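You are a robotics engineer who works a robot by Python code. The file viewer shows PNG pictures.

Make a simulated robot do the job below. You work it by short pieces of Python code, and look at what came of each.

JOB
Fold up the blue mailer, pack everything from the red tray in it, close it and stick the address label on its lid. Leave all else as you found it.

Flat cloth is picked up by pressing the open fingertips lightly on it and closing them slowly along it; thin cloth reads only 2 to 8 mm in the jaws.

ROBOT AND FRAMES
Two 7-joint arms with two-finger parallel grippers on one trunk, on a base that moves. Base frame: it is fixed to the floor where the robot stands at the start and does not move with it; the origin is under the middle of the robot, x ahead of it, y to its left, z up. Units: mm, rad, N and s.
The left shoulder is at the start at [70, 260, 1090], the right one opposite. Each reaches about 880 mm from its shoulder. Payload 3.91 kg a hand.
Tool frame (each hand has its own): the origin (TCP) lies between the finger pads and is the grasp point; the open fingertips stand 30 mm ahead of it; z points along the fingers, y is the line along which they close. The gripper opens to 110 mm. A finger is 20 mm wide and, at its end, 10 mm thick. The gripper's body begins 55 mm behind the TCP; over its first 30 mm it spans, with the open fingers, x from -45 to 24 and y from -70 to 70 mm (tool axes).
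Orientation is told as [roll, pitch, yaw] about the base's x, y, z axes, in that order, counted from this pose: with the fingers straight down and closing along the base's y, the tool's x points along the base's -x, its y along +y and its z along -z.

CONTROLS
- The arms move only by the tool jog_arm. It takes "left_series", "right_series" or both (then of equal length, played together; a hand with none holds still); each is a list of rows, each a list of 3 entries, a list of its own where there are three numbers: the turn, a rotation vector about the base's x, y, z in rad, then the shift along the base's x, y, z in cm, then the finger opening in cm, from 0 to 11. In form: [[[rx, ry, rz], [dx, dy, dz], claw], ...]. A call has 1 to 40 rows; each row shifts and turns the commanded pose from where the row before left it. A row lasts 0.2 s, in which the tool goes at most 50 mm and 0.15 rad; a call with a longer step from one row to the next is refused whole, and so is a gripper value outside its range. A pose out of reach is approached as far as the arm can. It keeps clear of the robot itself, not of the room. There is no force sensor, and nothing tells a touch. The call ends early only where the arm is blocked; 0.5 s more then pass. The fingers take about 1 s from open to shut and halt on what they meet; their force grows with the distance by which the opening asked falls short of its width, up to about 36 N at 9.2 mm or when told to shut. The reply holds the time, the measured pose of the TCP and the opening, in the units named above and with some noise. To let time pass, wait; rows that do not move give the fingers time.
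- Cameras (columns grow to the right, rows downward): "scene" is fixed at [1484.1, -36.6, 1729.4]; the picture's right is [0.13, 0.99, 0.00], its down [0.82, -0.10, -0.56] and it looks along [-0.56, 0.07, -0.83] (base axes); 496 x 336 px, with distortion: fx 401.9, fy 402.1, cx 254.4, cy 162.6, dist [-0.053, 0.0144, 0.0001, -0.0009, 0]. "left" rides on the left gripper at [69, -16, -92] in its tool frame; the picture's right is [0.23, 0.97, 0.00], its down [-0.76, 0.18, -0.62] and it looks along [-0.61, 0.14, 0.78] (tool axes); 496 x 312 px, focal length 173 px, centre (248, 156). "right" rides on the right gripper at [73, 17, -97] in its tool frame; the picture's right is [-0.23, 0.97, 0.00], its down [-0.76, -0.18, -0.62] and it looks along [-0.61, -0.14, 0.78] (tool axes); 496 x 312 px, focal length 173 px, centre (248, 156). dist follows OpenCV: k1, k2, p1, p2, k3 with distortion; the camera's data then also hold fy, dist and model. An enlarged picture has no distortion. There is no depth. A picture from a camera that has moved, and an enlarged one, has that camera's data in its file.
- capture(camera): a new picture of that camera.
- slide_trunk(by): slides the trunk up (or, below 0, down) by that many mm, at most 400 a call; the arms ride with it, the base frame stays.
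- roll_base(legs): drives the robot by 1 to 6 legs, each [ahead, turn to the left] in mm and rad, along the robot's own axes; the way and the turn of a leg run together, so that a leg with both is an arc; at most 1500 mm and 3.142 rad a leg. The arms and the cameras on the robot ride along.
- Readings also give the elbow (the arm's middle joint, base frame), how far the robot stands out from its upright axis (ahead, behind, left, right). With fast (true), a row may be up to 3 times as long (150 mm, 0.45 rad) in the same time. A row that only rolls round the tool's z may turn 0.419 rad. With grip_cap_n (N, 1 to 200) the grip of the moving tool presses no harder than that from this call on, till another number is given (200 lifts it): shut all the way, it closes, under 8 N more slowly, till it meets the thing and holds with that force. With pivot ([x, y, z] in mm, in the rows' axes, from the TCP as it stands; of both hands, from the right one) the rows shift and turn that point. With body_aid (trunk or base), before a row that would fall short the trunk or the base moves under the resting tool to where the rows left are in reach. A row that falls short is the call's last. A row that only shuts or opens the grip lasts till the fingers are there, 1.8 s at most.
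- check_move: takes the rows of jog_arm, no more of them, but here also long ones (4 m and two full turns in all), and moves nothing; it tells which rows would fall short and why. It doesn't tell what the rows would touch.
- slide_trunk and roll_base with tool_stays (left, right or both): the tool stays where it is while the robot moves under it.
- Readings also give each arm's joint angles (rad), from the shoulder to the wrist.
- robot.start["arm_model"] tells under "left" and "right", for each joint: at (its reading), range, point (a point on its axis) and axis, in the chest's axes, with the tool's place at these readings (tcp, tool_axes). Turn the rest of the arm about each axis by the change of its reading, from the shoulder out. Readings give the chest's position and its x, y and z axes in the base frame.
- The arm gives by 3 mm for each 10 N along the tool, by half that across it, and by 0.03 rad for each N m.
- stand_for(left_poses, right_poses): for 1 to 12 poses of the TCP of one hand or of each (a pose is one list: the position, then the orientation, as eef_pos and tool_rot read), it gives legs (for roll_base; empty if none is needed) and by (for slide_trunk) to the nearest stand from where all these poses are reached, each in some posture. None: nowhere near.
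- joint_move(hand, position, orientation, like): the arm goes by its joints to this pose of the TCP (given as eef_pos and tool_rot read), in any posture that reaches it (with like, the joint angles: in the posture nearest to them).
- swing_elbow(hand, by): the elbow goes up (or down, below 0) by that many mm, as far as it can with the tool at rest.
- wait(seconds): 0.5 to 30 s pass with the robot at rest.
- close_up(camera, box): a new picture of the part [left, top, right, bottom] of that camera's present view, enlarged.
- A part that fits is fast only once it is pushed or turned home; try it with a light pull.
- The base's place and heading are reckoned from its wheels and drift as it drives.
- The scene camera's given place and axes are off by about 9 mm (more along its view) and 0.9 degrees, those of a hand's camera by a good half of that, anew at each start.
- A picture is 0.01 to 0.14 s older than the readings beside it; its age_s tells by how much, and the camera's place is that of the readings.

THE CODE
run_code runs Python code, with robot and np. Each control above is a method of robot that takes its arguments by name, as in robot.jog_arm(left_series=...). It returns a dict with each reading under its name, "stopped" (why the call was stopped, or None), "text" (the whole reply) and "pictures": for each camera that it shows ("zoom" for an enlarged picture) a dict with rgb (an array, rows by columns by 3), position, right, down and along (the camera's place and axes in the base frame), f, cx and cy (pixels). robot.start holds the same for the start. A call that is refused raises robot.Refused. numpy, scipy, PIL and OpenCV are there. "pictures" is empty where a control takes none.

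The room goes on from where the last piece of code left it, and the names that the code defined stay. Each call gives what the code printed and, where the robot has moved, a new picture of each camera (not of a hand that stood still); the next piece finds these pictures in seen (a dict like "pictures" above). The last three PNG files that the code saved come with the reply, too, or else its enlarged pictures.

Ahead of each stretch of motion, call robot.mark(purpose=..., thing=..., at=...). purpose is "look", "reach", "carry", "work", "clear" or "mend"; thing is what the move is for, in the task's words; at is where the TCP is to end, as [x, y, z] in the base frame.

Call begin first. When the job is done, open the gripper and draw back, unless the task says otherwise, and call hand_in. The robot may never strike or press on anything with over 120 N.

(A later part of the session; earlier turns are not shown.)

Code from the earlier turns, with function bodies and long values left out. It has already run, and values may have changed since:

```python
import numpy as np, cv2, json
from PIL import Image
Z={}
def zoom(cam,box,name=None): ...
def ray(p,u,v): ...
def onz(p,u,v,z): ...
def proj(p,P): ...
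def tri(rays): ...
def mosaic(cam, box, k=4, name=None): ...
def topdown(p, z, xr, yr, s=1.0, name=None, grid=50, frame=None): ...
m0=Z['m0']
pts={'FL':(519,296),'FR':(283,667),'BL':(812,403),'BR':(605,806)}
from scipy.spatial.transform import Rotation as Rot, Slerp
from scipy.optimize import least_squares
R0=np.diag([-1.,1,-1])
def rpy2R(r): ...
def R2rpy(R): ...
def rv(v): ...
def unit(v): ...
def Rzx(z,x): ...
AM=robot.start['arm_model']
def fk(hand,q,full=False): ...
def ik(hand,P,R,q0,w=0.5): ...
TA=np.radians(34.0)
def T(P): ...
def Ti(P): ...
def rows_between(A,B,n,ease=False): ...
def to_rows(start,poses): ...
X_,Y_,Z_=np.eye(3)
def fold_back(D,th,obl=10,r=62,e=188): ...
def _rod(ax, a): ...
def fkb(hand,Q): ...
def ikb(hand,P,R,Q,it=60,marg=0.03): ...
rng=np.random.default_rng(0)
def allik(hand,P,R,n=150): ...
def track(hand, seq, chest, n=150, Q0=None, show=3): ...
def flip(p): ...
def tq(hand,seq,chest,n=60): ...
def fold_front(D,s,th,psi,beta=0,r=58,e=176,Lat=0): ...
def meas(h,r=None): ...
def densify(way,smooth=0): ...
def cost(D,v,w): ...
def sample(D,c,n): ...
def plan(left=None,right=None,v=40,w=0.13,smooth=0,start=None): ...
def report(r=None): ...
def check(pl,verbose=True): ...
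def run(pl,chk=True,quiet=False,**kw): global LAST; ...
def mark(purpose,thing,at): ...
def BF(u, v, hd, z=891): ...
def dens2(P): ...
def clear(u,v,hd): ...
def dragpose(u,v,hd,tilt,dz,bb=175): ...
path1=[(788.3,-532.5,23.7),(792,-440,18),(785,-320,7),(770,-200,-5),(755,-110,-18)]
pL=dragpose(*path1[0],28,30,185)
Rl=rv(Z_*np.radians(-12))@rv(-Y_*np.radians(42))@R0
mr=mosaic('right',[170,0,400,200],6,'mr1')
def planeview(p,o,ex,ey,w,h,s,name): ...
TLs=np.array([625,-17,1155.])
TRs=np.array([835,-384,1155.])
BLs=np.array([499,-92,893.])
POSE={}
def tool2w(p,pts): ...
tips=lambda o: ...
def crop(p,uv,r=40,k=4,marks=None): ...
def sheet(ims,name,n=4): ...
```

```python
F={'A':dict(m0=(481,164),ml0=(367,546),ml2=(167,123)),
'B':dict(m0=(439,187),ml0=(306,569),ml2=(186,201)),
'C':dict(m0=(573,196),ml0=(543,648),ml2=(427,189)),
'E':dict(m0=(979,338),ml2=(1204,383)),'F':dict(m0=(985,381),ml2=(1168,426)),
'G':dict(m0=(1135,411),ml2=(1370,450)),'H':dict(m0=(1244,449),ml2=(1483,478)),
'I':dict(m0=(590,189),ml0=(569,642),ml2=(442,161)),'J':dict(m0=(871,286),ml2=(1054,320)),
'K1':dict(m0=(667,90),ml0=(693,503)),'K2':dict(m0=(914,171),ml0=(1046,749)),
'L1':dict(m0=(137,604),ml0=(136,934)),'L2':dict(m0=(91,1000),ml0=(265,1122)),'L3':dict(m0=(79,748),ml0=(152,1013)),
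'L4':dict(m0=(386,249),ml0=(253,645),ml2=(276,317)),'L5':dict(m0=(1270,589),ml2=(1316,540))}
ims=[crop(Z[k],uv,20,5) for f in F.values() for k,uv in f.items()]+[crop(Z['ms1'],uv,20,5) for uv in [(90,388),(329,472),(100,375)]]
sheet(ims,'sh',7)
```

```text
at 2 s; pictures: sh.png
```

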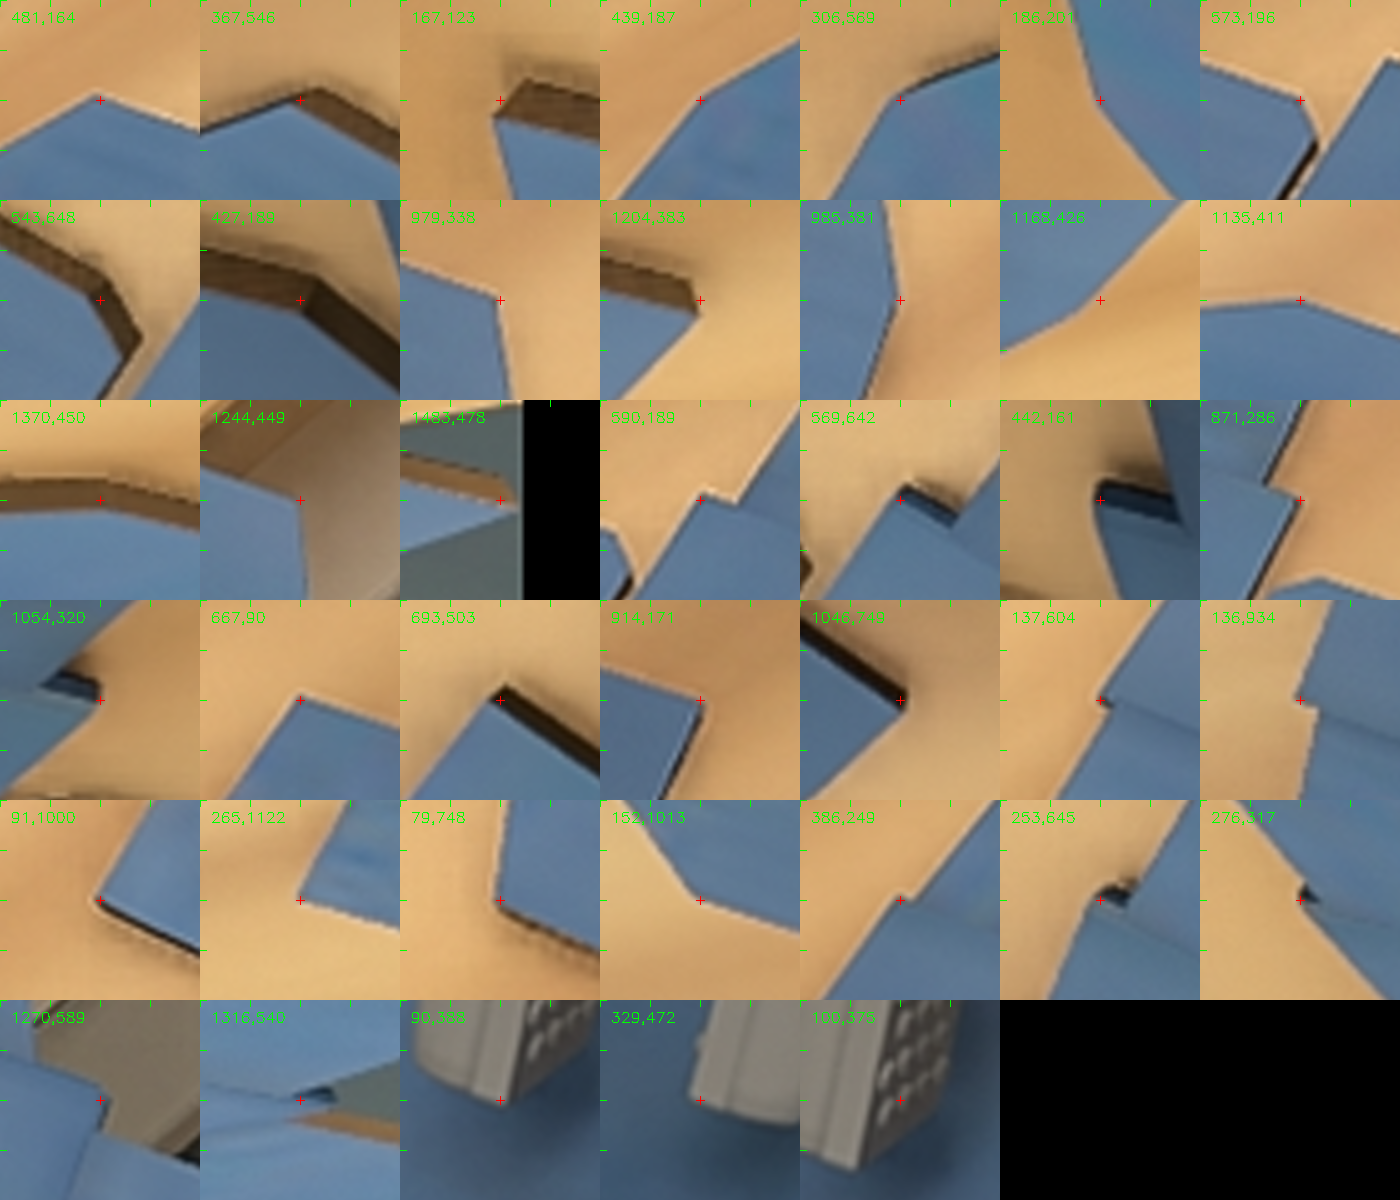

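```python
F={'A':dict(m0=(480.5,163.5),ml0=(366.5,546),ml2=(166,126)),
'B':dict(m0=(439,187),ml0=(304,569),ml2=(185.5,202)),
'C':dict(m0=(573,196),ml0=(540.5,648.5),ml2=(427,192)),
'E':dict(m0=(978,337),ml2=(1203,386)),'F':dict(m0=(984,381),ml2=(1163,428)),
'G':dict(m0=(1135,411),ml2=(1370,452)),'H':dict(m0=(1243.5,449.5),ml2=(1486,480)),
'I':dict(m0=(590,189),ml0=(569,642),ml2=(441,162)),'J':dict(m0=(870,285.5),ml2=(1054,320.5)),
'K1':dict(m0=(667,90),ml0=(691.5,503)),'K2':dict(m0=(913.5,171),ml0=(1046,751.5)),
'L1':dict(m0=(137,603),ml0=(135.5,934)),'L2':dict(m0=(91,999.5),ml0=(265,1122)),'L3':dict(m0=(79,747),ml0=(151.5,1013)),
'L4':dict(m0=(385.5,249),ml0=(252,645),ml2=(276,317))}
CAMOF=lambda k:{'ml':'left','mr':'right'}.get(k[:2],'scene')
COR={k:np.zeros(6) for k in('scene','left','right')}
def fix(p,cam,cor=None):
    x=COR[cam] if cor is None else cor
    A=np.stack([p['right'],p['down'],p['along']],1).astype(float); U,_,Vt=np.linalg.svd(A);A=U@Vt
    q=dict(p); q['position']=np.array(p['position'])+A@x[:3]; B=A@rv(x[3:]); q['right'],q['down'],q['along']=B.T; return q
TIPOBS=[('ml2','ml2',0,(551.5,321)),('ml2','ml2',1,(551.5,380)),('ml2','ml2',2,(921.5,403.5)),('ml2','ml2',3,(896,451)),
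('mg0','ml0',1,(256,140.5)),('mg0','ml0',3,(457,123)),('ms1','ml2',1,(91,389)),('ms1','ml2',3,(327,472.5)),
('mr0','mr0',0,(241,389.5)),('mr0','mr0',1,(271.5,444.5)),('mr0','mr0',2,(658,296)),('mr0','mr0',3,(657.5,364))]
keys=list(F)
def res(x,show=False):
    cor={'scene':x[:6],'left':x[6:12],'right':x[12:18]};zb,w,tz,oo=x[18:22];r=[]
    P={k:fix(Z[k],CAMOF(k),cor[CAMOF(k)]) for k in('m0','ml0','ml2','mg0','ms1','mr0')}
    for i,k in enumerate(keys):
        for im,uv in F[k].items():
            e=proj(P[im],[x[22+2*i],x[23+2*i],zb])-uv; r+=list(e/(2 if im=='ml2' else 1))
            if show: print(k,im,e.round(1),end='; ')
    for im,ps,j,uv in TIPOBS:
        t=[(w,-oo/2,tz),(-w,-oo/2,tz),(w,oo/2,tz),(-w,oo/2,tz)][j]
        e=proj(P[im],tool2w(POSE[ps],t))-uv; r+=list(e/2)
        if show: print(im,j,e.round(1),end='; ')
    r+=list(x[:3]/[7,7,12])+list(x[3:6]/0.012)+list(x[6:9]/[4,4,8])+list(x[9:12]/0.008)+list(x[12:15]/[4,4,8])+list(x[15:18]/0.008)+[(w-10)/1,(tz-30)/0.5,(oo-110.2)/1]
    return np.array(r)
x0=np.r_[np.zeros(18),891,10,30,110.2,np.concatenate([onz(m0,*F[k]['m0'],891)[:2] for k in keys])]
s=least_squares(res,x0,x_scale='jac');res(s.x,True);print()
sd=np.sqrt(np.diag(np.linalg.inv(s.jac.T@s.jac)))
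print(s.x[:22].round(4));print(sd[:22].round(4))
COR={'scene':s.x[:6],'left':s.x[6:12],'right':s.x[12:18]};ZB=s.x[18]
```

```text
A m0 [-0.3  0.2]; A ml0 [-0.1  0.6]; A ml2 [ 0.  -1.6]; B m0 [-0.3  0.4]; B ml0 [ 0.2 -0.3]; B ml2 [ 0.1 -0.2]; C m0 [-0.3  0.7]; C ml0 [ 0.1 -0.5]; C ml2 [ 0.5 -0.4]; E m0 [-0.3  0.5]; E ml2 [ 0.6 -0.9]; F m0 [ 0.3 -0.3]; F ml2 [-0.8  0.5]; G m0 [-0.4  0.4]; G ml2 [0.9 0.1]; H m0 [-0.   0.1]; H ml2 [ 0.  -0.2]; I m0 [ 0.8 -1. ]; I ml0 [-0.8  0.5]; I ml2 [0.5 0.1]; J m0 [ 0.6 -0.4]; J ml2 [-1.2  0.4]; K1 m0 [ 0.3 -0.6]; K1 ml0 [-0.2  0.3]; K2 m0 [0.5 0.2]; K2 ml0 [-0.3 -0.3]; L1 m0 [ 0.1 -0.3]; L1 ml0 [-0.2  0.5]; L2 m0 [-0.1 -0.1]; L2 ml0 [0.1 0.2]; L3 m0 [-0.1  0.4]; L3 ml0 [ 0.3 -1.1]; L4 m0 [-0.1 -0.3]; L4 ml0 [0.2 0.2]; L4 ml2 [-0.7  1. ]; ml2 0 [1.4 0.3]; ml2 1 [0.1 0.7]; ml2 2 [ 0.4 -0.3]; ml2 3 [0.3 0.3]; mg0 1 [-1.2  0.2]; mg0 3 [-2.3  1.1]; ms1 1 [0.9 0.5]; ms1 3 [-0.1 -0.9]; mr0 0 [0.2 0. ]; mr0 1 [-0.3 -0.5]; mr0 2 [ 0.3 -0. ]; mr0 3 [-0.4  0.6]; 
[ 1.212700e+00 -2.515900e+00 -1.592000e+00  4.500000e-03 -6.000000e-04
  2.900000e-03  6.909000e-01  4.285500e+00 -1.975070e+01  6.000000e-03
  1.230000e-02 -8.100000e-03 -1.364000e+00  2.878500e+00  4.806200e+00
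 -1.300000e-03 -1.700000e-03  3.700000e-03  9.028814e+02  9.529100e+00
  2.996030e+01  1.114289e+02]
[3.6948e+00 2.9603e+00 3.0645e+00 2.9000e-03 3.5000e-03 1.2000e-03
 3.4550e-01 5.1700e-01 4.7910e-01 1.8000e-03 1.1000e-03 1.1000e-03
 1.2556e+00 1.1510e+00 9.6340e-01 7.6000e-03 7.4000e-03 4.3000e-03
 6.4560e-01 2.1440e-01 4.7690e-01 4.9930e-01]
at 2 s; pictures: none, as the robot has not moved
```

```python
m0=fix(Z['m0'],'scene'); full=fix(Z['mfull'],'scene')
W_={k:onz(m0,*v,ZB) for k,v in pts.items()} if isinstance(pts,dict) else None
c=np.mean(list(W_.values()),0); b=(W_['FL']+W_['BL']-W_['FR']-W_['BR']); a=(W_['BL']+W_['BR']-W_['FL']-W_['FR'])
ang0=np.arctan2(b[1],b[0])-np.pi/2
print(c,T(c),np.degrees(ang0),np.degrees(np.arctan2(a[1],a[0])),np.linalg.norm(a)/2,np.linalg.norm(b)/2)
topdown(m0,ZB,(-175,175),(0,305),4,'top1',10,frame=(c[:2],ang0));
topdown(m0,ZB,(150,410),(-200,200),3.5,'top2',10,frame=(c[:2],ang0));
for nm,uv in dict(far_left_corner=(1372,259),far1=(1122,472),far2=(620,895),left2=(960,5),near1=(825,2),near4=(0,441)).items(): print(nm,T(onz(full,*uv,900)).round(0))
SGc=np.array([onz(full,*uv,903) for uv in [(592,171),(696,276),(285,497),(197,358)]]);print(SGc.round(0),[T(p).round(0) for p in SGc])
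for uv in [(565,745),(722,0),(430,772)]: print('table',uv,T(onz(fix(Z['ml1'],'left'),*uv,900)).round(0))
for uv in [(720,570),(905,0),(722,592),(586,622)]: print(uv,T(onz(fix(Z['ml1'],'left'),*uv,0)).round(0))
```

```text
[9.50018545e+02 3.21347597e-01 9.02881409e+02] [ 787.78076368 -530.97721927  902.88140879] 57.66440859510695 57.60000685037076 167.46358379946804 247.30114430370202
far_left_corner [964. 137. 900.]
far1 [ 966. -242.  900.]
far2 [ 965. -776.  900.]
left2 [418. 140. 900.]
near1 [310.  27. 900.]
near4 [ 304. -942.  900.]
[[ 502.  -87.  903.]
 [ 664.    4.  903.]
 [ 873. -360.  903.]
 [ 707. -453.  903.]] [array([ 368., -353.,  903.]), array([ 553., -368.,  903.]), array([ 522., -786.,  903.]), array([ 333., -771.,  903.])]
table (565, 745) [964. 140. 900.]
table (722, 0) [609. 139. 900.]
table (430, 772) [962.  65. 900.]
(720, 570) [1811. 1059.    0.]
(905, 0) [ 878. 1048.    0.]
(722, 592) [1877. 1078.    0.]
(586, 622) [1867.  821.    0.]
at 2 s; pictures: top1.png, top2.png
```

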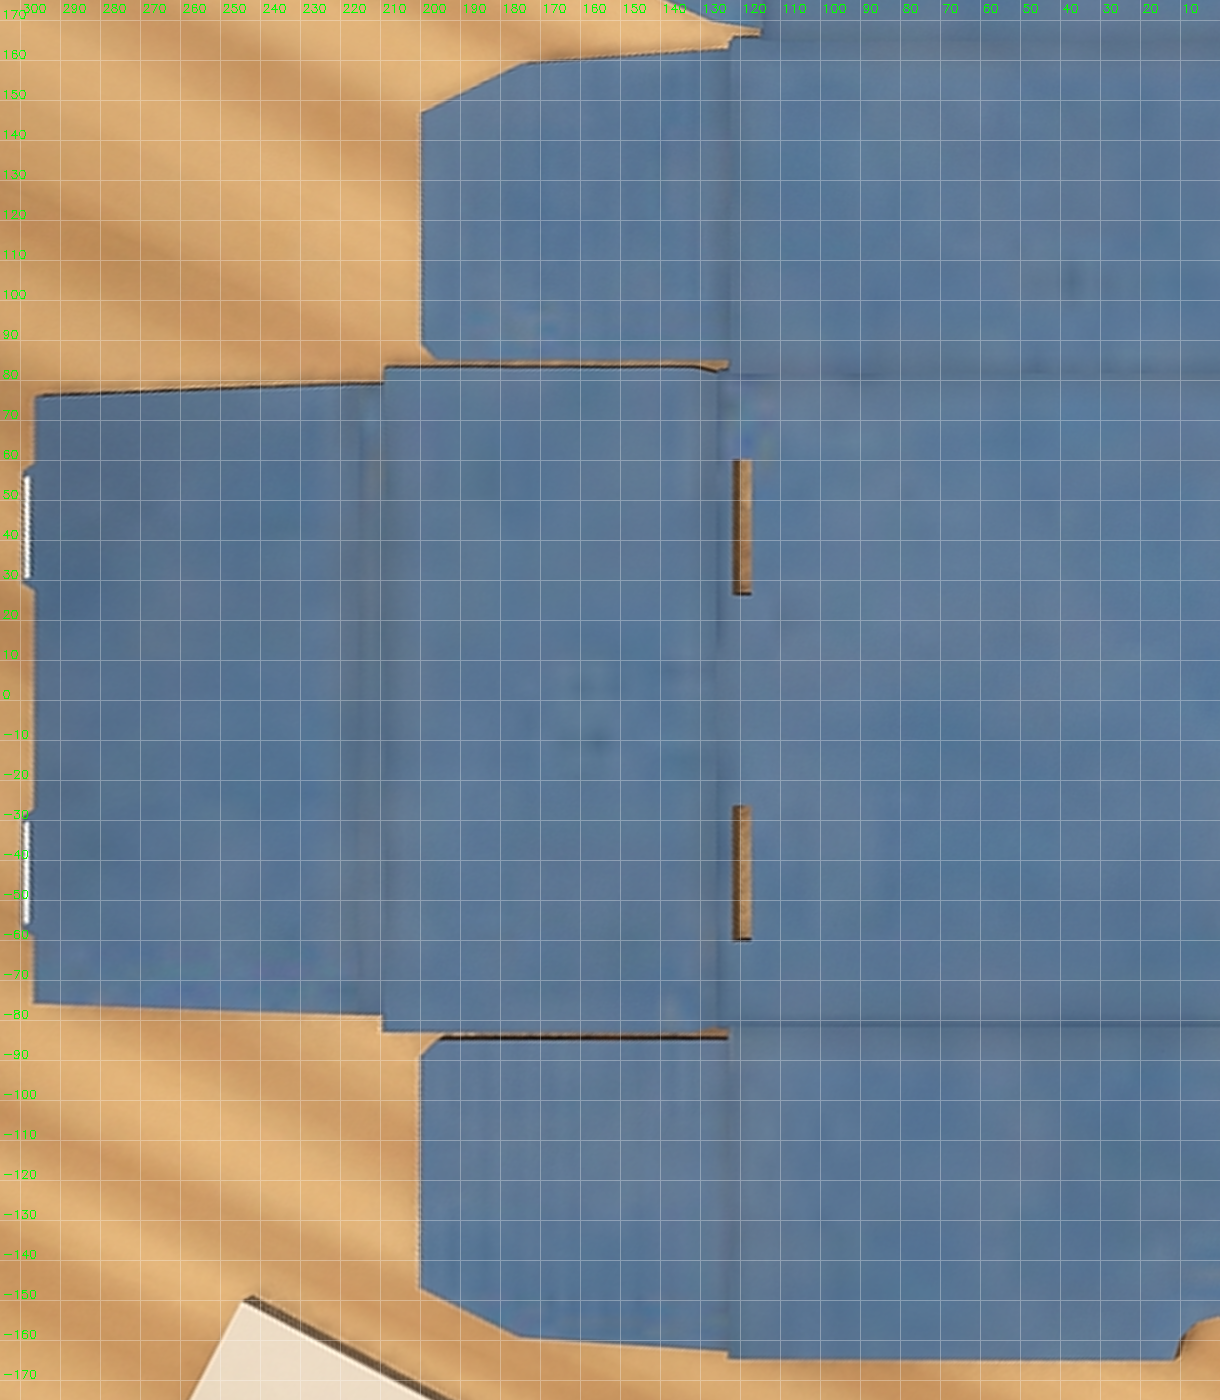

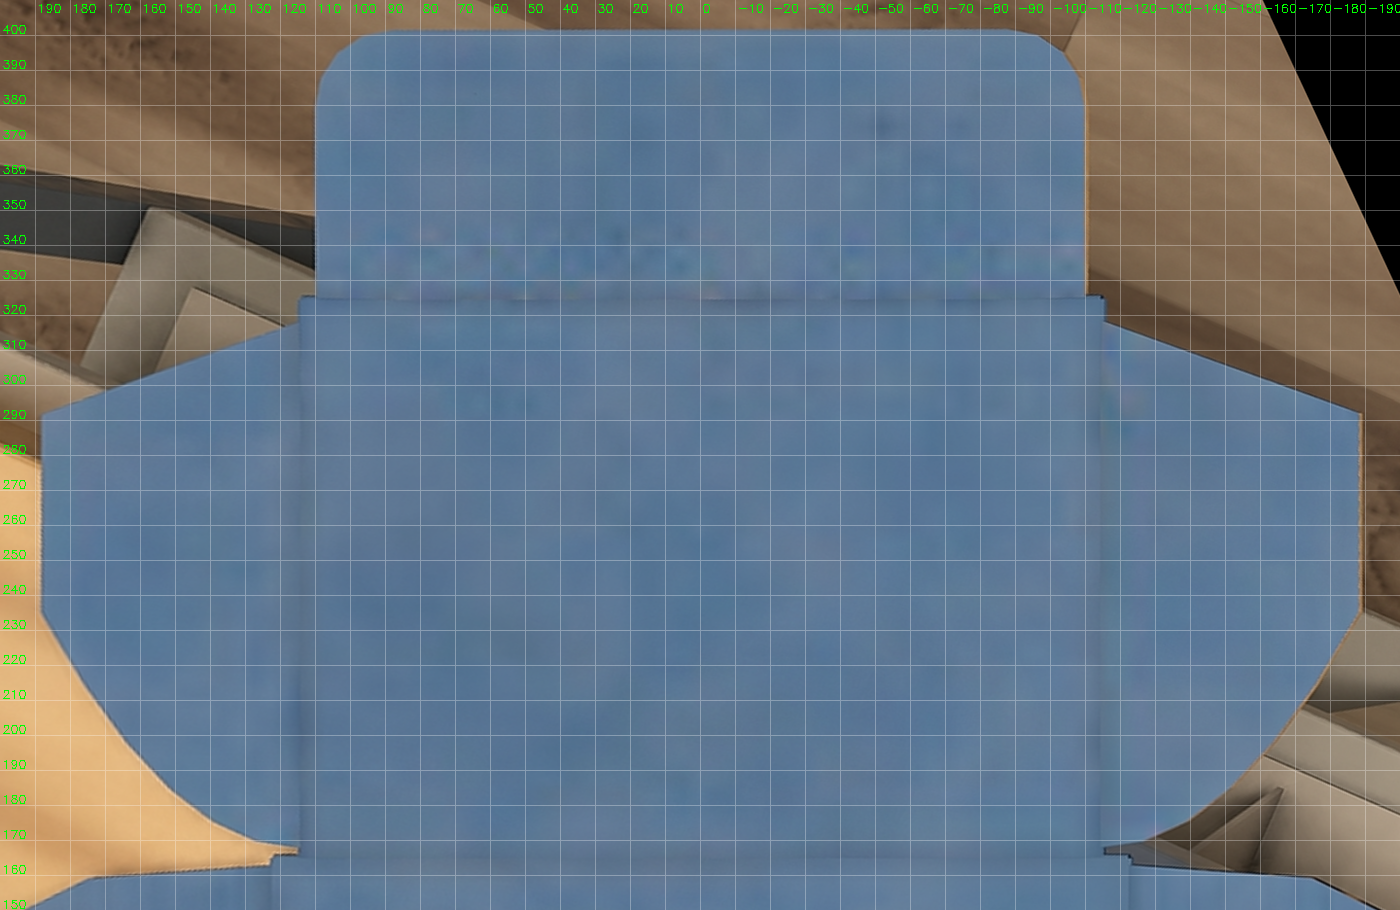

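```python
def BF(u,v,hd,z=None):
    return np.r_[Ti([u,v]),ZB if z is None else z],rv(Z_*(np.radians(hd)+TA))
p=dragpose(*path1[0],28,-3,185)
mark('reach','blue mailer',p[0])
run(plan(left=[p],v=12))
way=[dragpose(*path1[1],28,-3,185)]
mark('carry','blue mailer',way[-1][0])
run(plan(left=way,v=25))
```

```text
left [792.9 100.9 934.2] err [ 2.4 -0.1  3.1] rot err [-0.002 -0.001 -0.001] open 110.2 q [ 1.83 -0.02 -2.26  0.63 -0.77  0.58  2.  ] elb [ 440.  232. 1164.]
  right [ 421.  -169.6 1110.5] err [1.  0.4 0.5] rot err [ 0.002  0.003 -0.001] open 110.2 q [ 2.7   0.29 -1.87  2.47 -1.28  0.18 -2.43] elb [ 236. -341. 1422.]
  t 3.0 chest [0.7, 0.7, 1090.0] stopped None
  left [753.9 195.2 933.5] err [ 1.2 -0.   2.4] rot err [-0.001 -0.002 -0.003] open 110.2 q [ 1.9   0.31 -2.15  1.03 -0.77  0.44  1.86] elb [ 423.  352. 1195.]
  right [ 420.7 -170.3 1110.4] err [ 0.7 -0.3  0.4] rot err [ 0.002  0.003 -0.001] open 110.2 q [ 2.7   0.29 -1.87  2.47 -1.28  0.18 -2.43] elb [ 236. -341. 1422.]
  t 4.8 chest [0.4, 0.1, 1090.0] stopped None
at 5 s; pictures: scene, left
```

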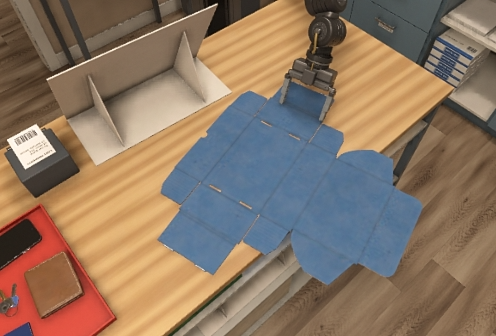

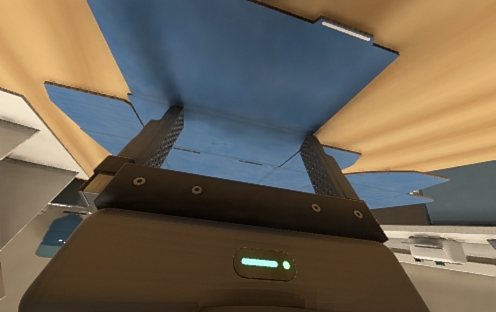

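```python
def rot_about(P,o,ax,deg): return (P-np.array(o,float))@rv(unit(ax)*np.radians(deg)).T+np.array(o,float)
def P3(l): return np.array([(a,b,0.) for a,b in l])
DEF=dict(f=0,k=0,lid=0,flap=0,efl=0,efr=0,ekl=0,ekr=0,sl=0,sr=0,il=0,ir=0,wl=0,wr=0)
def model(**kw):
    A=dict(DEF);A.update(kw);M={};hz=-1.4
    M['floor']=P3([(-81,-125.5),(-81,125.5),(81,125.5),(81,-125.5)])
    fr=lambda P:rot_about(P,(-81,0,hz),Y_,A['f']); bk=lambda P:rot_about(P,(81,0,hz),-Y_,A['k']); ld=lambda P:bk(rot_about(P,(165,0,hz),-Y_,A['lid']))
    M['front']=fr(P3([(-81,-123),(-81,123),(-165,123),(-165,11),(-154,0),(-165,-11),(-165,-123)])); M['back']=bk(P3([(81,-123),(81,123),(165,123),(165,-123)]))
    M['lid']=ld(P3([(165,-114.5),(165,114.5),(324.5,114.5),(324.5,-114.5)]))
    M['flap']=ld(rot_about(P3([(324.5,-110),(324.5,110),(380,110),(395,103.5),(401.5,88),(401.5,-88),(395,-103.5),(380,-110)]),(324.5,0,hz),-Y_,A['flap']))
    for s,n in((1,'l'),(-1,'r')):
        ear=[(84.5,123),(84.5,195.5),(89,200),(147,200),(159,175),(163,123)]
        M['ef'+n]=fr(rot_about(P3([(-a,s*b) for a,b in ear]),(0,s*123,hz),s*X_,A['ef'+n])); M['ek'+n]=bk(rot_about(P3([(a,s*b) for a,b in ear]),(0,s*123,hz),s*X_,A['ek'+n]))
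        sd=lambda P:rot_about(P,(0,s*125.5,hz),s*X_,A['s'+n])
        M['s'+n]=sd(P3([(-83,s*125.5),(-83,s*209.5),(83,s*209.5),(83,s*125.5)]))
        M['i'+n]=sd(rot_about(rot_about(P3([(-79,s*215.5),(-76,s*296.5),(76,s*296.5),(79,s*215.5)]),(0,s*215.5,hz),s*X_,A['i'+n]/2),(0,s*209.5,hz),s*X_,A['i'+n]/2))
        M['w'+n]=ld(rot_about(P3([(a,s*b) for a,b in [(167.5,114.5),(169.5,127),(175,139),(185,152),(198,164),(215,176),(235,188.5),(291.5,188.5),(318,114.5)]]),(0,s*114.5,hz),s*X_,A['w'+n]))
        for t in(1,-1): M['slot%s%d'%(n,t)]=P3([(t*26.5,s*117),(t*60,s*117),(t*60,s*122),(t*26.5,s*122)])
    return M
def overlay(p,B,name=None,col=(255,255,0),only=None,img=None,**kw):
    o,R=B; img=p['rgb'].copy() if img is None else img
    for k,P in model(**kw).items():
        if only and not any(k.startswith(x) for x in only): continue
        Wd=dens2(P)@R.T+o; ok=((Wd-p['position'])@p['along'])>10; uv=proj(p,Wd)
        for i in range(len(uv)):
            j=(i+1)%len(uv)
            if ok[i] and ok[j] and np.abs(uv[[i,j]]).max()<5000 and i%2==0: cv2.line(img,tuple(np.round(uv[i]*16).astype(int)),tuple(np.round(uv[j]*16).astype(int)),col,1,cv2.LINE_AA,4)
    if name: Image.fromarray(img).save(name+'.png')
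    return img
def snap(cam,box=None,k=3,name=None):
    if box is None: box=[0,0,496,336] if cam=='scene' else [0,0,496,240]
    p=mosaic(cam,box,k); 
    if name: Z[name]=p; POSE[name]=meas(cam) if cam!='scene' else None; Image.fromarray(p['rgb']).save(name+'.png')
    return fix(p,cam)
ps=snap('scene',[140,40,440,300],4); overlay(ps,BF(*path1[1]),'o1')
pl_=snap('left'); overlay(pl_,BF(*path1[1]),'o2');
```

```text
at 5 s; pictures: o1.png, o2.png
```

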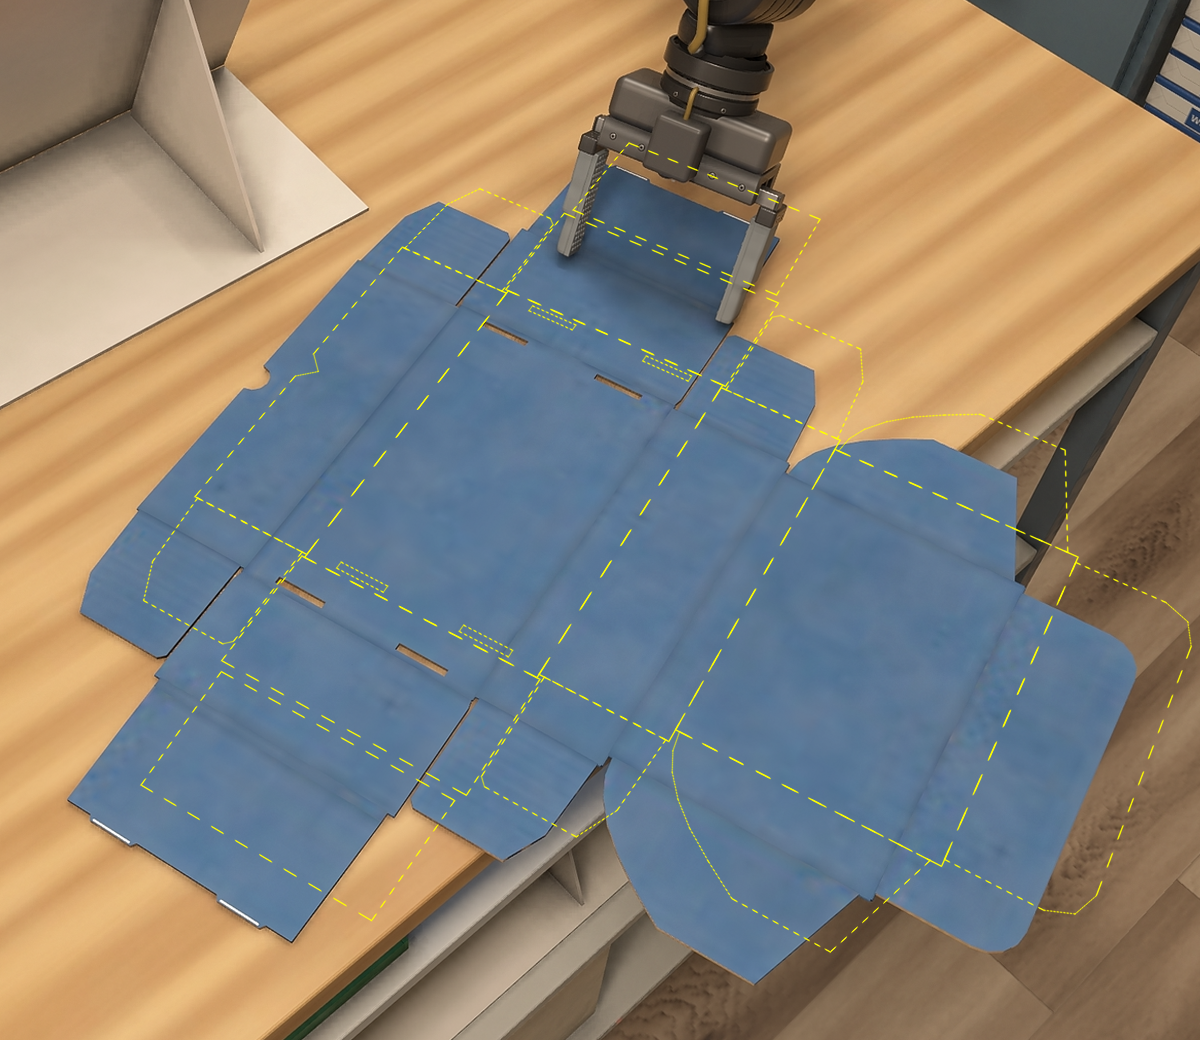

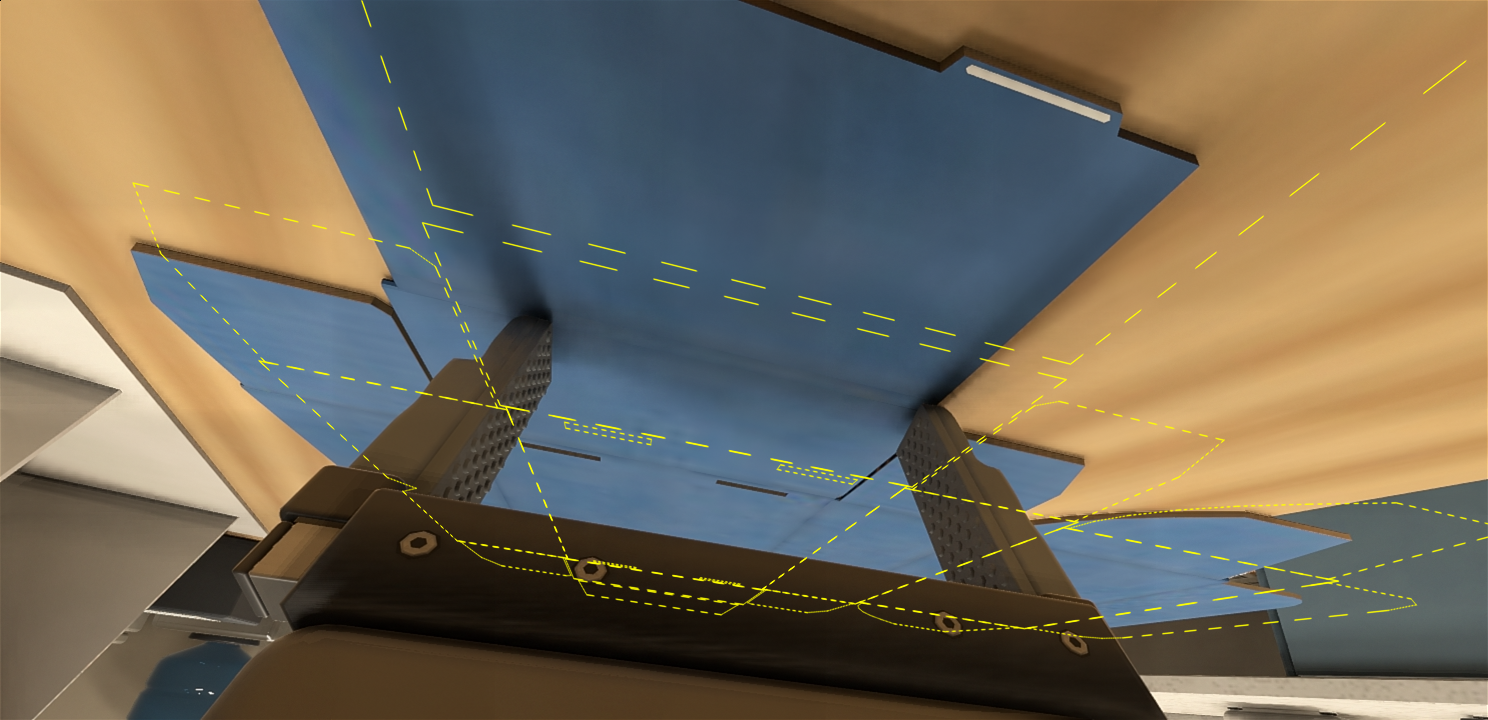

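```python
from scipy import ndimage as ndi
def bluemask(rgb):
    x=cv2.GaussianBlur(rgb.astype(np.float32),(0,0),0.8); return (x[...,2]>x[...,0]*1.25+5)&(x[...,2]>x[...,1]*1.12)&(x[...,2]>70)
def edgepts(keys=None,**kw):
    M=model(**kw);E=[]
    def seg(P,idx):
        for i,j in idx:
            n=max(2,int(np.linalg.norm(P[i]-P[j])/6)); E.extend(np.linspace(P[i],P[j],n+2)[1:-1])
    free={'front':[(2,3),(5,6)],'flap':[(i,i+1) for i in range(1,7)]+[(7,0)]}
    for n in 'lr':
        free['ef'+n]=free['ek'+n]=[(2,3),(3,4),(4,5)];free['i'+n]=[(0,1),(2,3)];free['w'+n]=[(i,i+1) for i in range(2,8)]
    for k,idx in free.items():
        if keys is None or k in keys: seg(M[k],idx)
    return np.array(E)
def fitflat(ps,g,keys=None,scales=(30,8,2),**kw):
    ps=ps if isinstance(ps,list) else [ps];SD=[]
    for p in ps:
        mk=bluemask(p['rgb']); SD.append(ndi.distance_transform_edt(~mk)-ndi.distance_transform_edt(mk))
    E=edgepts(keys,**kw)
    def f(x):
        o,R=BF(*x);r=[]
        for p,sd in zip(ps,SD):
            uv=proj(p,E@R.T+o); r.append(ndi.map_coordinates(sd,[uv[:,1],uv[:,0]],order=1,cval=0))
        return np.concatenate(r)
    x=np.array(g,float)
    for sc in scales: x=least_squares(f,x,loss='cauchy',f_scale=sc,diff_step=None,x_scale=[1,1,0.3]).x
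    r=f(x);print('fit',x.round(1),'median res',np.median(np.abs(r)).round(2),'inl',(np.abs(r)<2).mean().round(2));return x
B1=fitflat(ps,(785,-470,18))
def inB(P,B): o,R=BF(*B); return (np.array(P)-o)@R
print(inB(tool2w(meas('left'),[(10,-58,30),(10,58,30)]),B1))
```

```text
fit [ 779.2 -475.1   16.8] median res 1.62 inl 0.77
[[-38.79258236 212.76946814  -0.55234239]
 [ 77.18752232 214.91779773  -0.55234239]]
at 5 s; pictures: none, as the robot has not moved
```

```python
def dragpose(u,v,hd,tilt,dz,bb=175,aa=0,op=110):
    o,R=BF(u,v,hd); Rt=R@Rzx([0,-np.sin(np.radians(tilt)),-np.cos(np.radians(tilt))],Y_)
    tip=o+R@np.array([aa,bb,dz]); return [tip-Rt@np.array([10 if tilt>0 else 0,0,30]),Rt,op]
w1=dragpose(*B1,28,-6.5,213,19,80)
w2=dragpose(792,-385,12,28,-6.5,213,19,80)
mark('carry','blue mailer',w2[0])
pa=plan(left=[w1],v=2); pb=plan(left=[w2],v=14,start={'left':w1})
run({'left':pa['left']+pb['left']})
ps=snap('scene',[160,20,460,280],3);B2=fitflat(ps,(790,-400,12));overlay(ps,BF(*B2),'o1')
print(inB(tool2w(meas('left'),[(10,-43,30),(10,43,30)]),B2))
```

```text
left [728.4 287.3 934.2] err [ 0.3 -1.7  6.6] rot err [-0.006 -0.007 -0.003] open 79.6 q [ 1.92  0.52 -2.17  1.12 -0.77  0.49  1.62] elb [ 395.  424. 1195.]
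  right [ 419.6 -171.1 1109.4] err [-0.4 -1.1 -0.6] rot err [ 0.003  0.003 -0.001] open 110.2 q [ 2.69  0.29 -1.88  2.48 -1.28  0.18 -2.42] elb [ 241. -341. 1424.]
  t 7.9 chest [-1.2, -1.8, 1092.8] stopped None
fit [ 778.8 -397.8   10.9] median res 1.67 inl 0.71
[[-1.37335711e+01  2.21014592e+02  1.85707337e-01]
 [ 7.22548570e+01  2.22425348e+02  1.85707337e-01]]
at 8 s; pictures: scene, left, o1.png
```

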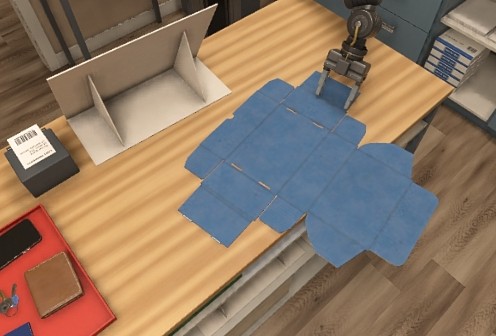

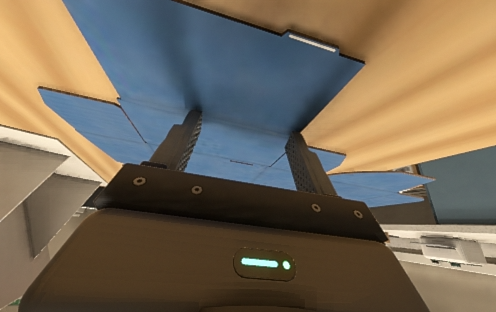

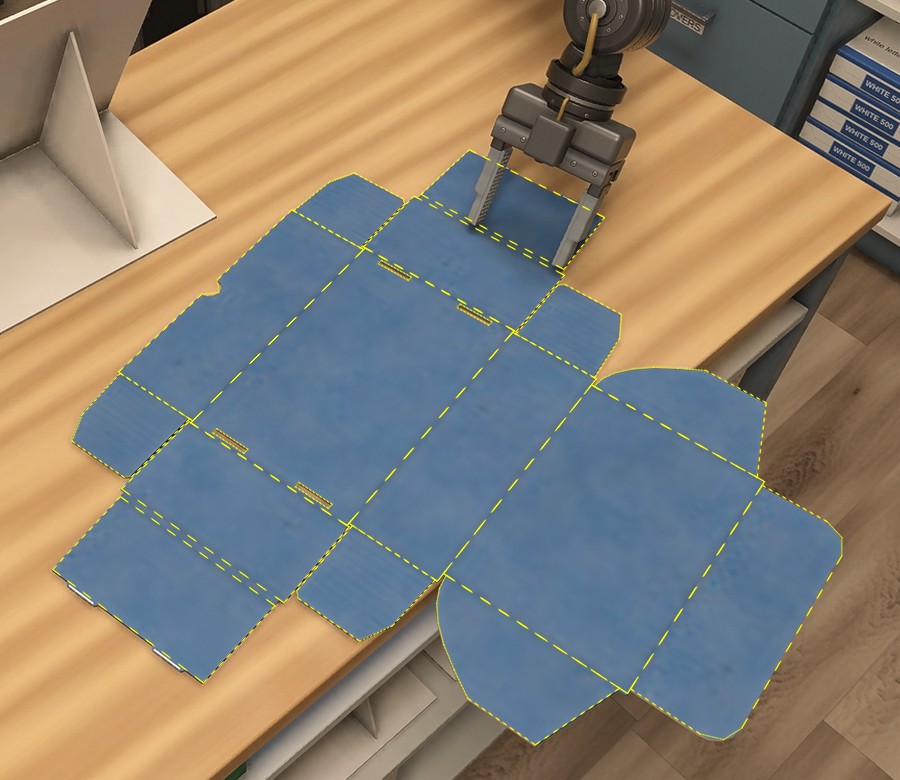

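```python
way=[dragpose(778,-300,4,25,-6.5,230,30,80),dragpose(772,-215,-3,22,-6.5,238,30,80),dragpose(764,-148,-8,20,-6.5,245,28,80)]
print([w[0].round(0) for w in way],clear(764,-148,-8))
mark('carry','blue mailer',way[-1][0])
run(plan(left=way,v=15))
ps=snap('scene',[180,0,480,260],3);B3=fitflat(ps,(764,-150,-8));overlay(ps,BF(*B3),'o1')
print(inB(tool2w(meas('left'),[(10,-43,30),(10,43,30)]),B3))
```

```text
[array([693., 389., 928.]), array([662., 475., 928.]), array([634., 538., 928.])] 57.44687211756792
  left [635.6 534.9 934.6] err [ 2.1 -2.9  6.6] rot err [-0.011 -0.004  0.001] open 79.6 q [ 1.95  0.68 -2.48  0.68 -1.12  1.02  0.6 ] elb [ 365.  483. 1180.]
  right [ 418.5 -170.8 1110.7] err [-1.5 -0.8  0.7] rot err [ 0.004  0.002 -0.002] open 110.2 q [ 2.7   0.29 -1.88  2.47 -1.28  0.18 -2.43] elb [ 240. -342. 1424.]
  t 12.1 chest [-1.7, -0.4, 1091.2] stopped None
fit [ 748.7 -165.2   -8.4] median res 1.87 inl 0.57
[[-3.63896893e+00  2.60271376e+02  1.60411648e-01]
 [ 8.23581266e+01  2.60973577e+02  7.99548699e-02]]
at 12 s; pictures: scene, left, o1.png
```

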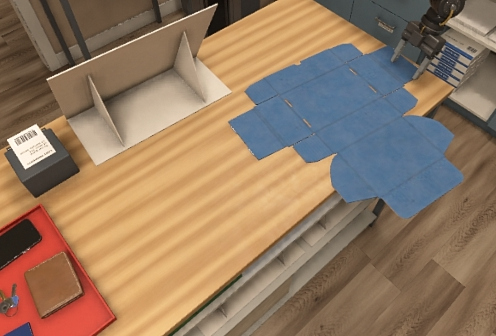

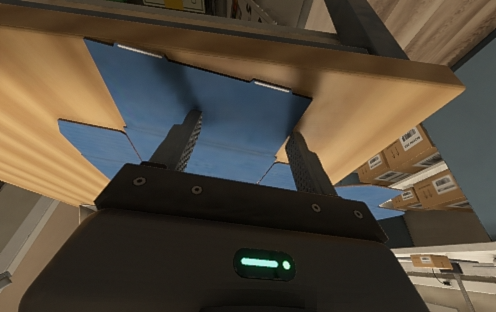

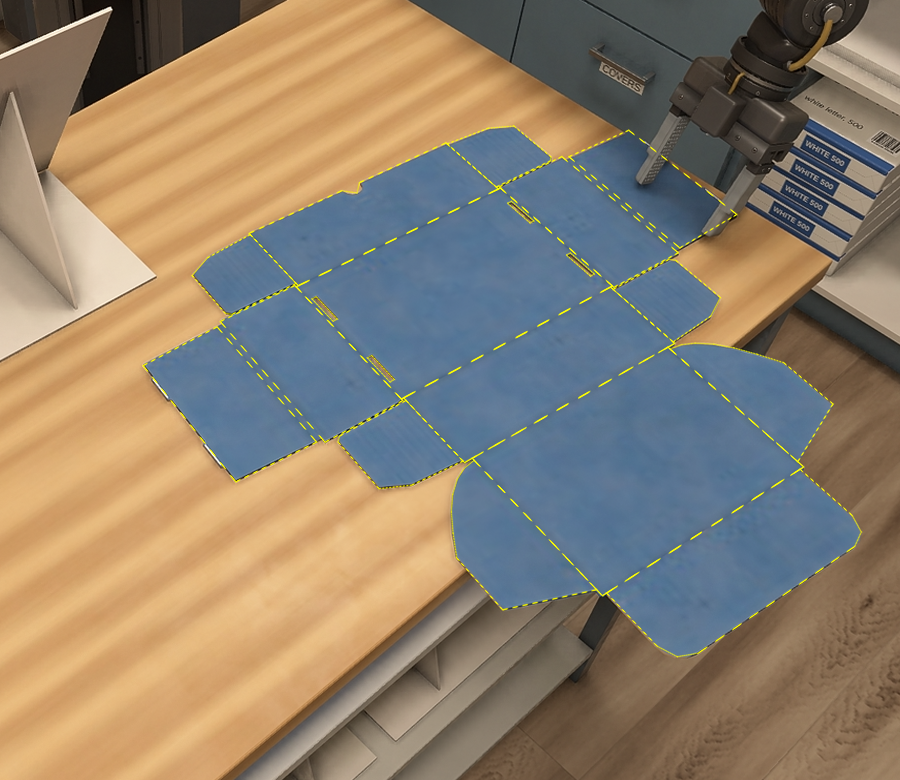

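```python
def tipto(tip,Rt,op,off=(0,0,30)): return [np.array(tip,float)-Rt@np.array(off,float),Rt,op]
def dirv(az,tilt): az,tilt=np.radians([az,tilt]); return np.array([np.sin(tilt)*np.cos(az),np.sin(tilt)*np.sin(az),-np.cos(tilt)])
def inF(p,o,R): return [o+R@p[0],R@p[1],p[2]]
def holdpose(a,b,tilt,dz,op=110,az=0):
    Rt=rv(Z_*np.radians(az))@Rzx(dirv(0,tilt),-X_); return tipto((a,b,dz),Rt,op,(10 if tilt>0 else 0,0,30))
def backpose(th,obl=10,r=60,e=188,op=0):
    Rw=rv(-Y_*np.radians(th)); return [Rw@np.array([r,e,0])+np.array([81,0,-1.4]),Rw@rv(-Z_*np.radians(obl))@Rzx(-Y_,X_),op]
def tst(hand,seq,D,Lat,chests=(950,1020,1090,1160,1230)):
    s=[inF(p,np.array([D,Lat,ZB]),np.eye(3)) for p in seq]; return ' '.join('%5.2f'%tq(hand,s,ch,40) for ch in chests)
for D,Lat in [(480,0),(520,0),(520,-80),(520,80),(560,0)]:
    print('D',D,'Lat',Lat)
    drag=[inF(holdpose(-40,0,30,0),np.array([da,db,0.]),rv(Z_*np.radians(h))) for da,db,h in [(200,-70,82),(110,-30,70),(40,0,35),(0,0,0)]]
    print('  R drag  ',tst('right',drag,D,Lat))
    print('  L back  ',tst('left',[backpose(t) for t in (0,40,80,118)],D,Lat))
    for hand,az,nm in(('left',-40,'L'),('right',40,'R')):
      for cam in (1,-1):
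        Rt=Rzx(dirv(az,50),-X_*cam); seq=[tipto((a,-np.sign(az)*40,h),Rt,0) for a,h in[(-150,-20),(-135,50),(-60,70)]]
        print('  %s front'%nm,cam,tst(hand,seq,D,Lat))
    seq=[tipto((0,b,h),Rzx(dirv(-90,t),-X_),0) for b,h,t in[(270,-20,50),(240,100,50),(140,150,40),(70,100,10),(110,20,0)]]
    print('  L side  ',tst('left',seq,D,Lat))
```

```text
D 480 Lat 0
  R drag   -1.00 -1.00 -1.00 -1.00 -1.00
  L back    0.65  0.65  0.68  0.53  0.33
  L front 1 -1.00 -1.00 -1.00 -1.00 -1.00
  L front -1 -1.00 -1.00 -1.00 -1.00 -1.00
  R front 1 -1.00 -1.00 -1.00 -1.00 -1.00
  R front -1 -1.00 -1.00 -1.00 -1.00 -1.00
  L side    0.03 -1.00 -1.00 -1.00 -1.00
D 520 Lat 0
  R drag   -1.00 -1.00 -1.00 -1.00 -1.00
  L back    0.61  0.56  0.42  0.32 -1.00
  L front 1 -1.00 -1.00 -1.00 -1.00 -1.00
  L front -1 -1.00 -1.00 -1.00 -1.00 -1.00
  R front 1 -1.00 -1.00 -1.00 -1.00 -1.00
  R front -1 -1.00 -1.00 -1.00 -1.00 -1.00
  L side    0.04  0.03 -1.00 -1.00 -1.00
D 520 Lat -80
  R drag   -1.00 -1.00 -1.00 -1.00 -1.00
  L back    0.76  0.75  0.62  0.50 -1.00
  L front 1 -1.00 -1.00 -1.00 -1.00  0.07
  L front -1 -1.00 -1.00 -1.00 -1.00  0.07
  R front 1 -1.00 -1.00 -1.00 -1.00 -1.00
  R front -1 -1.00 -1.00 -1.00 -1.00 -1.00
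  L side    0.03  0.03 -1.00 -1.00 -1.00
D 520 Lat 80
  R drag   -1.00 -1.00 -1.00 -1.00 -1.00
  L back    0.39  0.34  0.23 -1.00 -1.00
  L front 1 -1.00 -1.00 -1.00 -1.00 -1.00
  L front -1 -1.00 -1.00 -1.00 -1.00 -1.00
  R front 1 -1.00 -1.00 -1.00 -1.00  0.07
  R front -1 -1.00 -1.00 -1.00 -1.00  0.07
  L side    0.04  0.13  0.04  0.03  0.06
D 560 Lat 0
  R drag   -1.00 -1.00 -1.00 -1.00  0.03
  L back    0.36  0.27 -1.00 -1.00 -1.00
  L front 1 -1.00 -1.00 -1.00 -1.00 -1.00
  L front -1 -1.00 -1.00 -1.00 -1.00 -1.00
  R front 1 -1.00 -1.00 -1.00 -1.00 -1.00
  R front -1 -1.00 -1.00 -1.00 -1.00 -1.00
  L side    0.05  0.03  0.03  0.11  0.03
at 12 s; pictures: none, as the robot has not moved
```

```python
LO,HI=np.array(AM['left']['range']).T
def dirmap(P,dirs,n=24):
    # best margin of joints 1-6 for tool directions (left arm, chest frame), roll free
    out=[]
    Q0=rng.uniform(LO,HI,(len(dirs)*n,7)); Rs=np.repeat(np.array([Rzx(d,[0.3,0.2,1] if abs(d[2])<0.8 else X_) for d in dirs]),n,0)
    Rs=Rs@Rot.from_rotvec(np.outer(rng.uniform(-3.14,3.14,len(Rs)),Z_)).as_matrix()
    Q,e,pts=ikb('left',np.array(P,float),Rs,Q0,it=45)
    mg=np.minimum(Q-LO,HI-Q)[:,:6].min(1); mg[e>1.5]=-1
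    up=(pts[:,3,2]>pts[:,5,2]/2+40)
    return np.where(up,mg,-1).reshape(len(dirs),n).max(1),np.where(~up,mg,-1).reshape(len(dirs),n).max(1)
DL=[('down',0,0),('f30',0,30),('f50',0,50),('f85',0,85),('in30',-90,30),('in55',-90,55),('in85',-90,85),('fi55',-45,55),('out25',90,25),('b20',180,20)]
print(' '*22+' '.join('%9s'%d[0] for d in DL))
for chest in (950,1100,1250,1400):
  for x,y in[(400,100),(520,100),(520,-80),(640,100),(520,280)]:
    a,b=dirmap([x,y,940-chest],[dirv(d[1],d[2]) for d in DL],40)
    f=lambda v:' -- ' if v<0 else '%4.1f'%v
    print('ch%4d x%4d y%4d    '%(chest,x,y)+' '.join(f(u)+'/'+f(v) for u,v in zip(a,b)))
```

```text
down       f30       f50       f85      in30      in55      in85      fi55     out25       b20
ch 950 x 400 y 100     0.4/ --   0.1/ --   -- / --   -- / --   0.3/ 0.0  0.2/ 0.2  0.2/ 0.2  -- / --   0.2/ --   0.4/ -- 
ch 950 x 520 y 100     0.3/ --   0.3/ --   0.2/ --   0.1/ 0.0  0.6/ --   0.7/ 0.4  0.5/ 0.6  0.3/ 0.2  0.1/ --   0.1/ -- 
ch 950 x 520 y -80     0.1/ --   0.1/ --   0.1/ --   -- / --   0.5/ --   0.7/ 0.3  0.7/ 0.7  0.5/ 0.1  -- / --   0.0/ -- 
ch 950 x 640 y 100     -- / --   0.3/ --   0.4/ --   0.2/ 0.4  0.5/ --   0.7/ 0.5  0.4/ 1.1  0.0/ 0.4  -- / --   -- / -- 
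ch 950 x 520 y 280     0.2/ --   0.1/ --   0.1/ --   -- / --   0.3/ --   0.7/ 0.1  0.2/ 0.8  0.3/ 0.3  0.0/ --   -- / -- 
ch1100 x 400 y 100     0.3/ --   -- / --   -- / --   -- / --   0.2/ 0.2  0.2/ 0.2  0.3/ 0.3  -- / --   0.2/ --   0.5/ -- 
ch1100 x 520 y 100     0.4/ --   0.4/ --   0.2/ --   -- / 0.2  0.6/ 0.1  0.6/ 0.4  0.4/ 0.7  0.2/ 0.2  0.2/ --   0.3/ -- 
ch1100 x 520 y -80     0.1/ --   0.1/ --   0.0/ --   -- / --   0.5/ 0.2  0.7/ 0.7  0.4/ 0.8  0.5/ 0.3  -- / --   -- / -- 
ch1100 x 640 y 100     0.2/ --   0.3/ --   0.4/ 0.2  0.4/ 0.4  0.5/ 0.0  0.6/ 0.6  0.5/ 1.0  0.7/ 0.7  -- / --   -- / -- 
ch1100 x 520 y 280     0.2/ --   0.3/ --   0.1/ 0.1  0.0/ 0.1  0.2/ 0.2  0.3/ 0.3  0.1/ 0.9  0.3/ 0.3  0.0/ --   0.2/ -- 
ch1250 x 400 y 100     0.4/ --   0.1/ --   -- / 0.1  -- / 0.3  0.3/ 0.2  0.4/ 0.4  0.2/ 0.6  -- / 0.1  0.1/ --   0.2/ -- 
ch1250 x 520 y 100     0.4/ --   0.4/ 0.1  0.1/ 0.3  0.0/ 0.5  0.6/ 0.6  0.5/ 0.8  0.2/ 1.0  0.4/ 0.4  0.1/ --   0.3/ -- 
ch1250 x 520 y -80     0.1/ --   0.1/ 0.1  -- / 0.3  -- / 0.1  0.5/ 0.5  0.3/ 0.7  0.1/ 0.8  0.5/ 0.6  -- / --   -- / -- 
ch1250 x 640 y 100     0.2/ --   0.4/ 0.3  0.5/ 0.6  0.1/ 0.5  0.6/ 0.2  0.3/ 0.8  -- / 0.9  0.5/ 0.8  -- / 0.0  -- / 0.1
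ch1250 x 520 y 280     0.3/ --   0.4/ 0.1  0.3/ 0.3  -- / 0.4  0.6/ 0.4  0.4/ 0.5  0.6/ 0.9  0.5/ 0.5  0.1/ --   0.1/ -- 
ch1400 x 400 y 100     0.3/ 0.2  0.1/ 0.4  -- / 0.4  -- / 0.5  0.3/ 0.6  0.3/ 0.7  -- / 1.1  -- / 0.5  0.2/ --   -- / 0.0
ch1400 x 520 y 100     0.4/ 0.3  0.3/ 0.6  0.4/ 0.7  -- / 0.5  0.4/ 0.5  0.5/ 0.9  -- / 0.9  0.1/ 0.8  0.2/ --   0.3/ 0.2
ch1400 x 520 y -80     -- / 0.1  0.0/ 0.3  0.0/ 0.4  -- / 0.1  0.3/ 0.5  0.1/ 0.6  -- / 0.6  0.0/ 0.6  -- / --   -- / -- 
ch1400 x 640 y 100     0.1/ 0.3  0.4/ 0.6  0.4/ 0.7  -- / 0.4  0.0/ 0.4  -- / 0.4  -- / --   0.3/ 0.9  -- / 0.2  -- / -- 
ch1400 x 520 y 280     0.1/ 0.3  0.1/ 0.7  0.1/ 0.6  -- / 0.8  0.3/ 0.6  0.4/ 0.9  -- / 0.6  0.4/ 0.8  0.1/ 0.0  0.3/ 0.1
at 12 s; pictures: none, as the robot has not moved
```

```python
def tst(hand,seq,D,Lat,hd,chests=(1100,1180,1260,1340)):
    s=[inF(p,np.array([D,Lat,ZB]),rv(Z_*np.radians(hd))) for p in seq]; return ' '.join('%5.2f'%tq(hand,s,ch,50) for ch in chests)
for D,Lat,hd in [(560,0,25),(600,0,25),(600,-60,20),(580,50,30)]:
    print('D',D,'Lat',Lat,'hd',hd)
    drag=[inF(holdpose(-35,20,30,0,az=-hd+5),np.array([D+da,Lat+db,ZB]),rv(Z_*np.radians(h))) for da,db,h in [(190,-60,82),(110,-30,72),(40,0,50),(0,0,hd)]]
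    print('  R drag  ',' '.join('%5.2f'%tq('right',drag,ch,50) for ch in (1100,1180,1260,1340)))
    print('  L back  ',tst('left',[backpose(t) for t in (0,40,80,118)],D,Lat,hd))
    for hand,az,nm in(('left',-55,'L'),('right',20,'R')):
      for cam in (1,-1):
        Rt=Rzx(dirv(az,45),-X_*cam); seq=[tipto((a,-np.sign(az)*40,h),Rt,0) for a,h in[(-150,-20),(-135,50),(-60,70)]]
        print('  %s front'%nm,cam,tst(hand,seq,D,Lat,hd))
    seq=[tipto((0,b,h),Rzx(dirv(-90,t),-X_),0) for b,h,t in[(270,-20,50),(240,100,50),(140,150,40),(70,100,10),(110,20,0)]]
    print('  L side  ',tst('left',seq,D,Lat,hd))
```

```text
D 560 Lat 0 hd 25
  R drag   -1.00 -1.00  0.07  0.23
  L back    0.40  0.51  0.49  0.41
  L front 1  0.04  0.03  0.18  0.33
  L front -1  0.03  0.03  0.18  0.34
  R front 1 -1.00  0.03  0.13  0.29
  R front -1 -1.00  0.03  0.13  0.29
  L side   -1.00 -1.00 -1.00 -1.00
D 600 Lat 0 hd 25
  R drag   -1.00 -1.00  0.07 -1.00
  L back    0.54  0.61  0.56 -1.00
  L front 1  0.15  0.18  0.27  0.32
  L front -1  0.15  0.18  0.27  0.36
  R front 1  0.10  0.16  0.26  0.41
  R front -1  0.10  0.16  0.26  0.41
  L side   -1.00 -1.00 -1.00 -1.00
D 600 Lat -60 hd 20
  R drag   -1.00 -1.00  0.08 -1.00
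  L back    0.62  0.59  0.54 -1.00
  L front 1  0.18  0.13  0.33  0.33
  L front -1  0.15  0.21  0.34  0.45
  R front 1  0.04  0.08  0.18  0.34
  R front -1  0.04  0.09  0.18  0.35
  L side   -1.00 -1.00 -1.00 -1.00
D 580 Lat 50 hd 30
  R drag   -1.00 -1.00  0.03  0.21
  L back    0.40  0.52  0.51  0.51
  L front 1  0.03  0.04  0.16  0.03
  L front -1  0.03  0.04  0.16  0.32
  R front 1  0.12  0.18  0.28  0.43
  R front -1  0.12  0.18  0.28  0.43
  L side   -1.00 -1.00 -1.00 -1.00
at 12 s; pictures: none, as the robot has not moved
```

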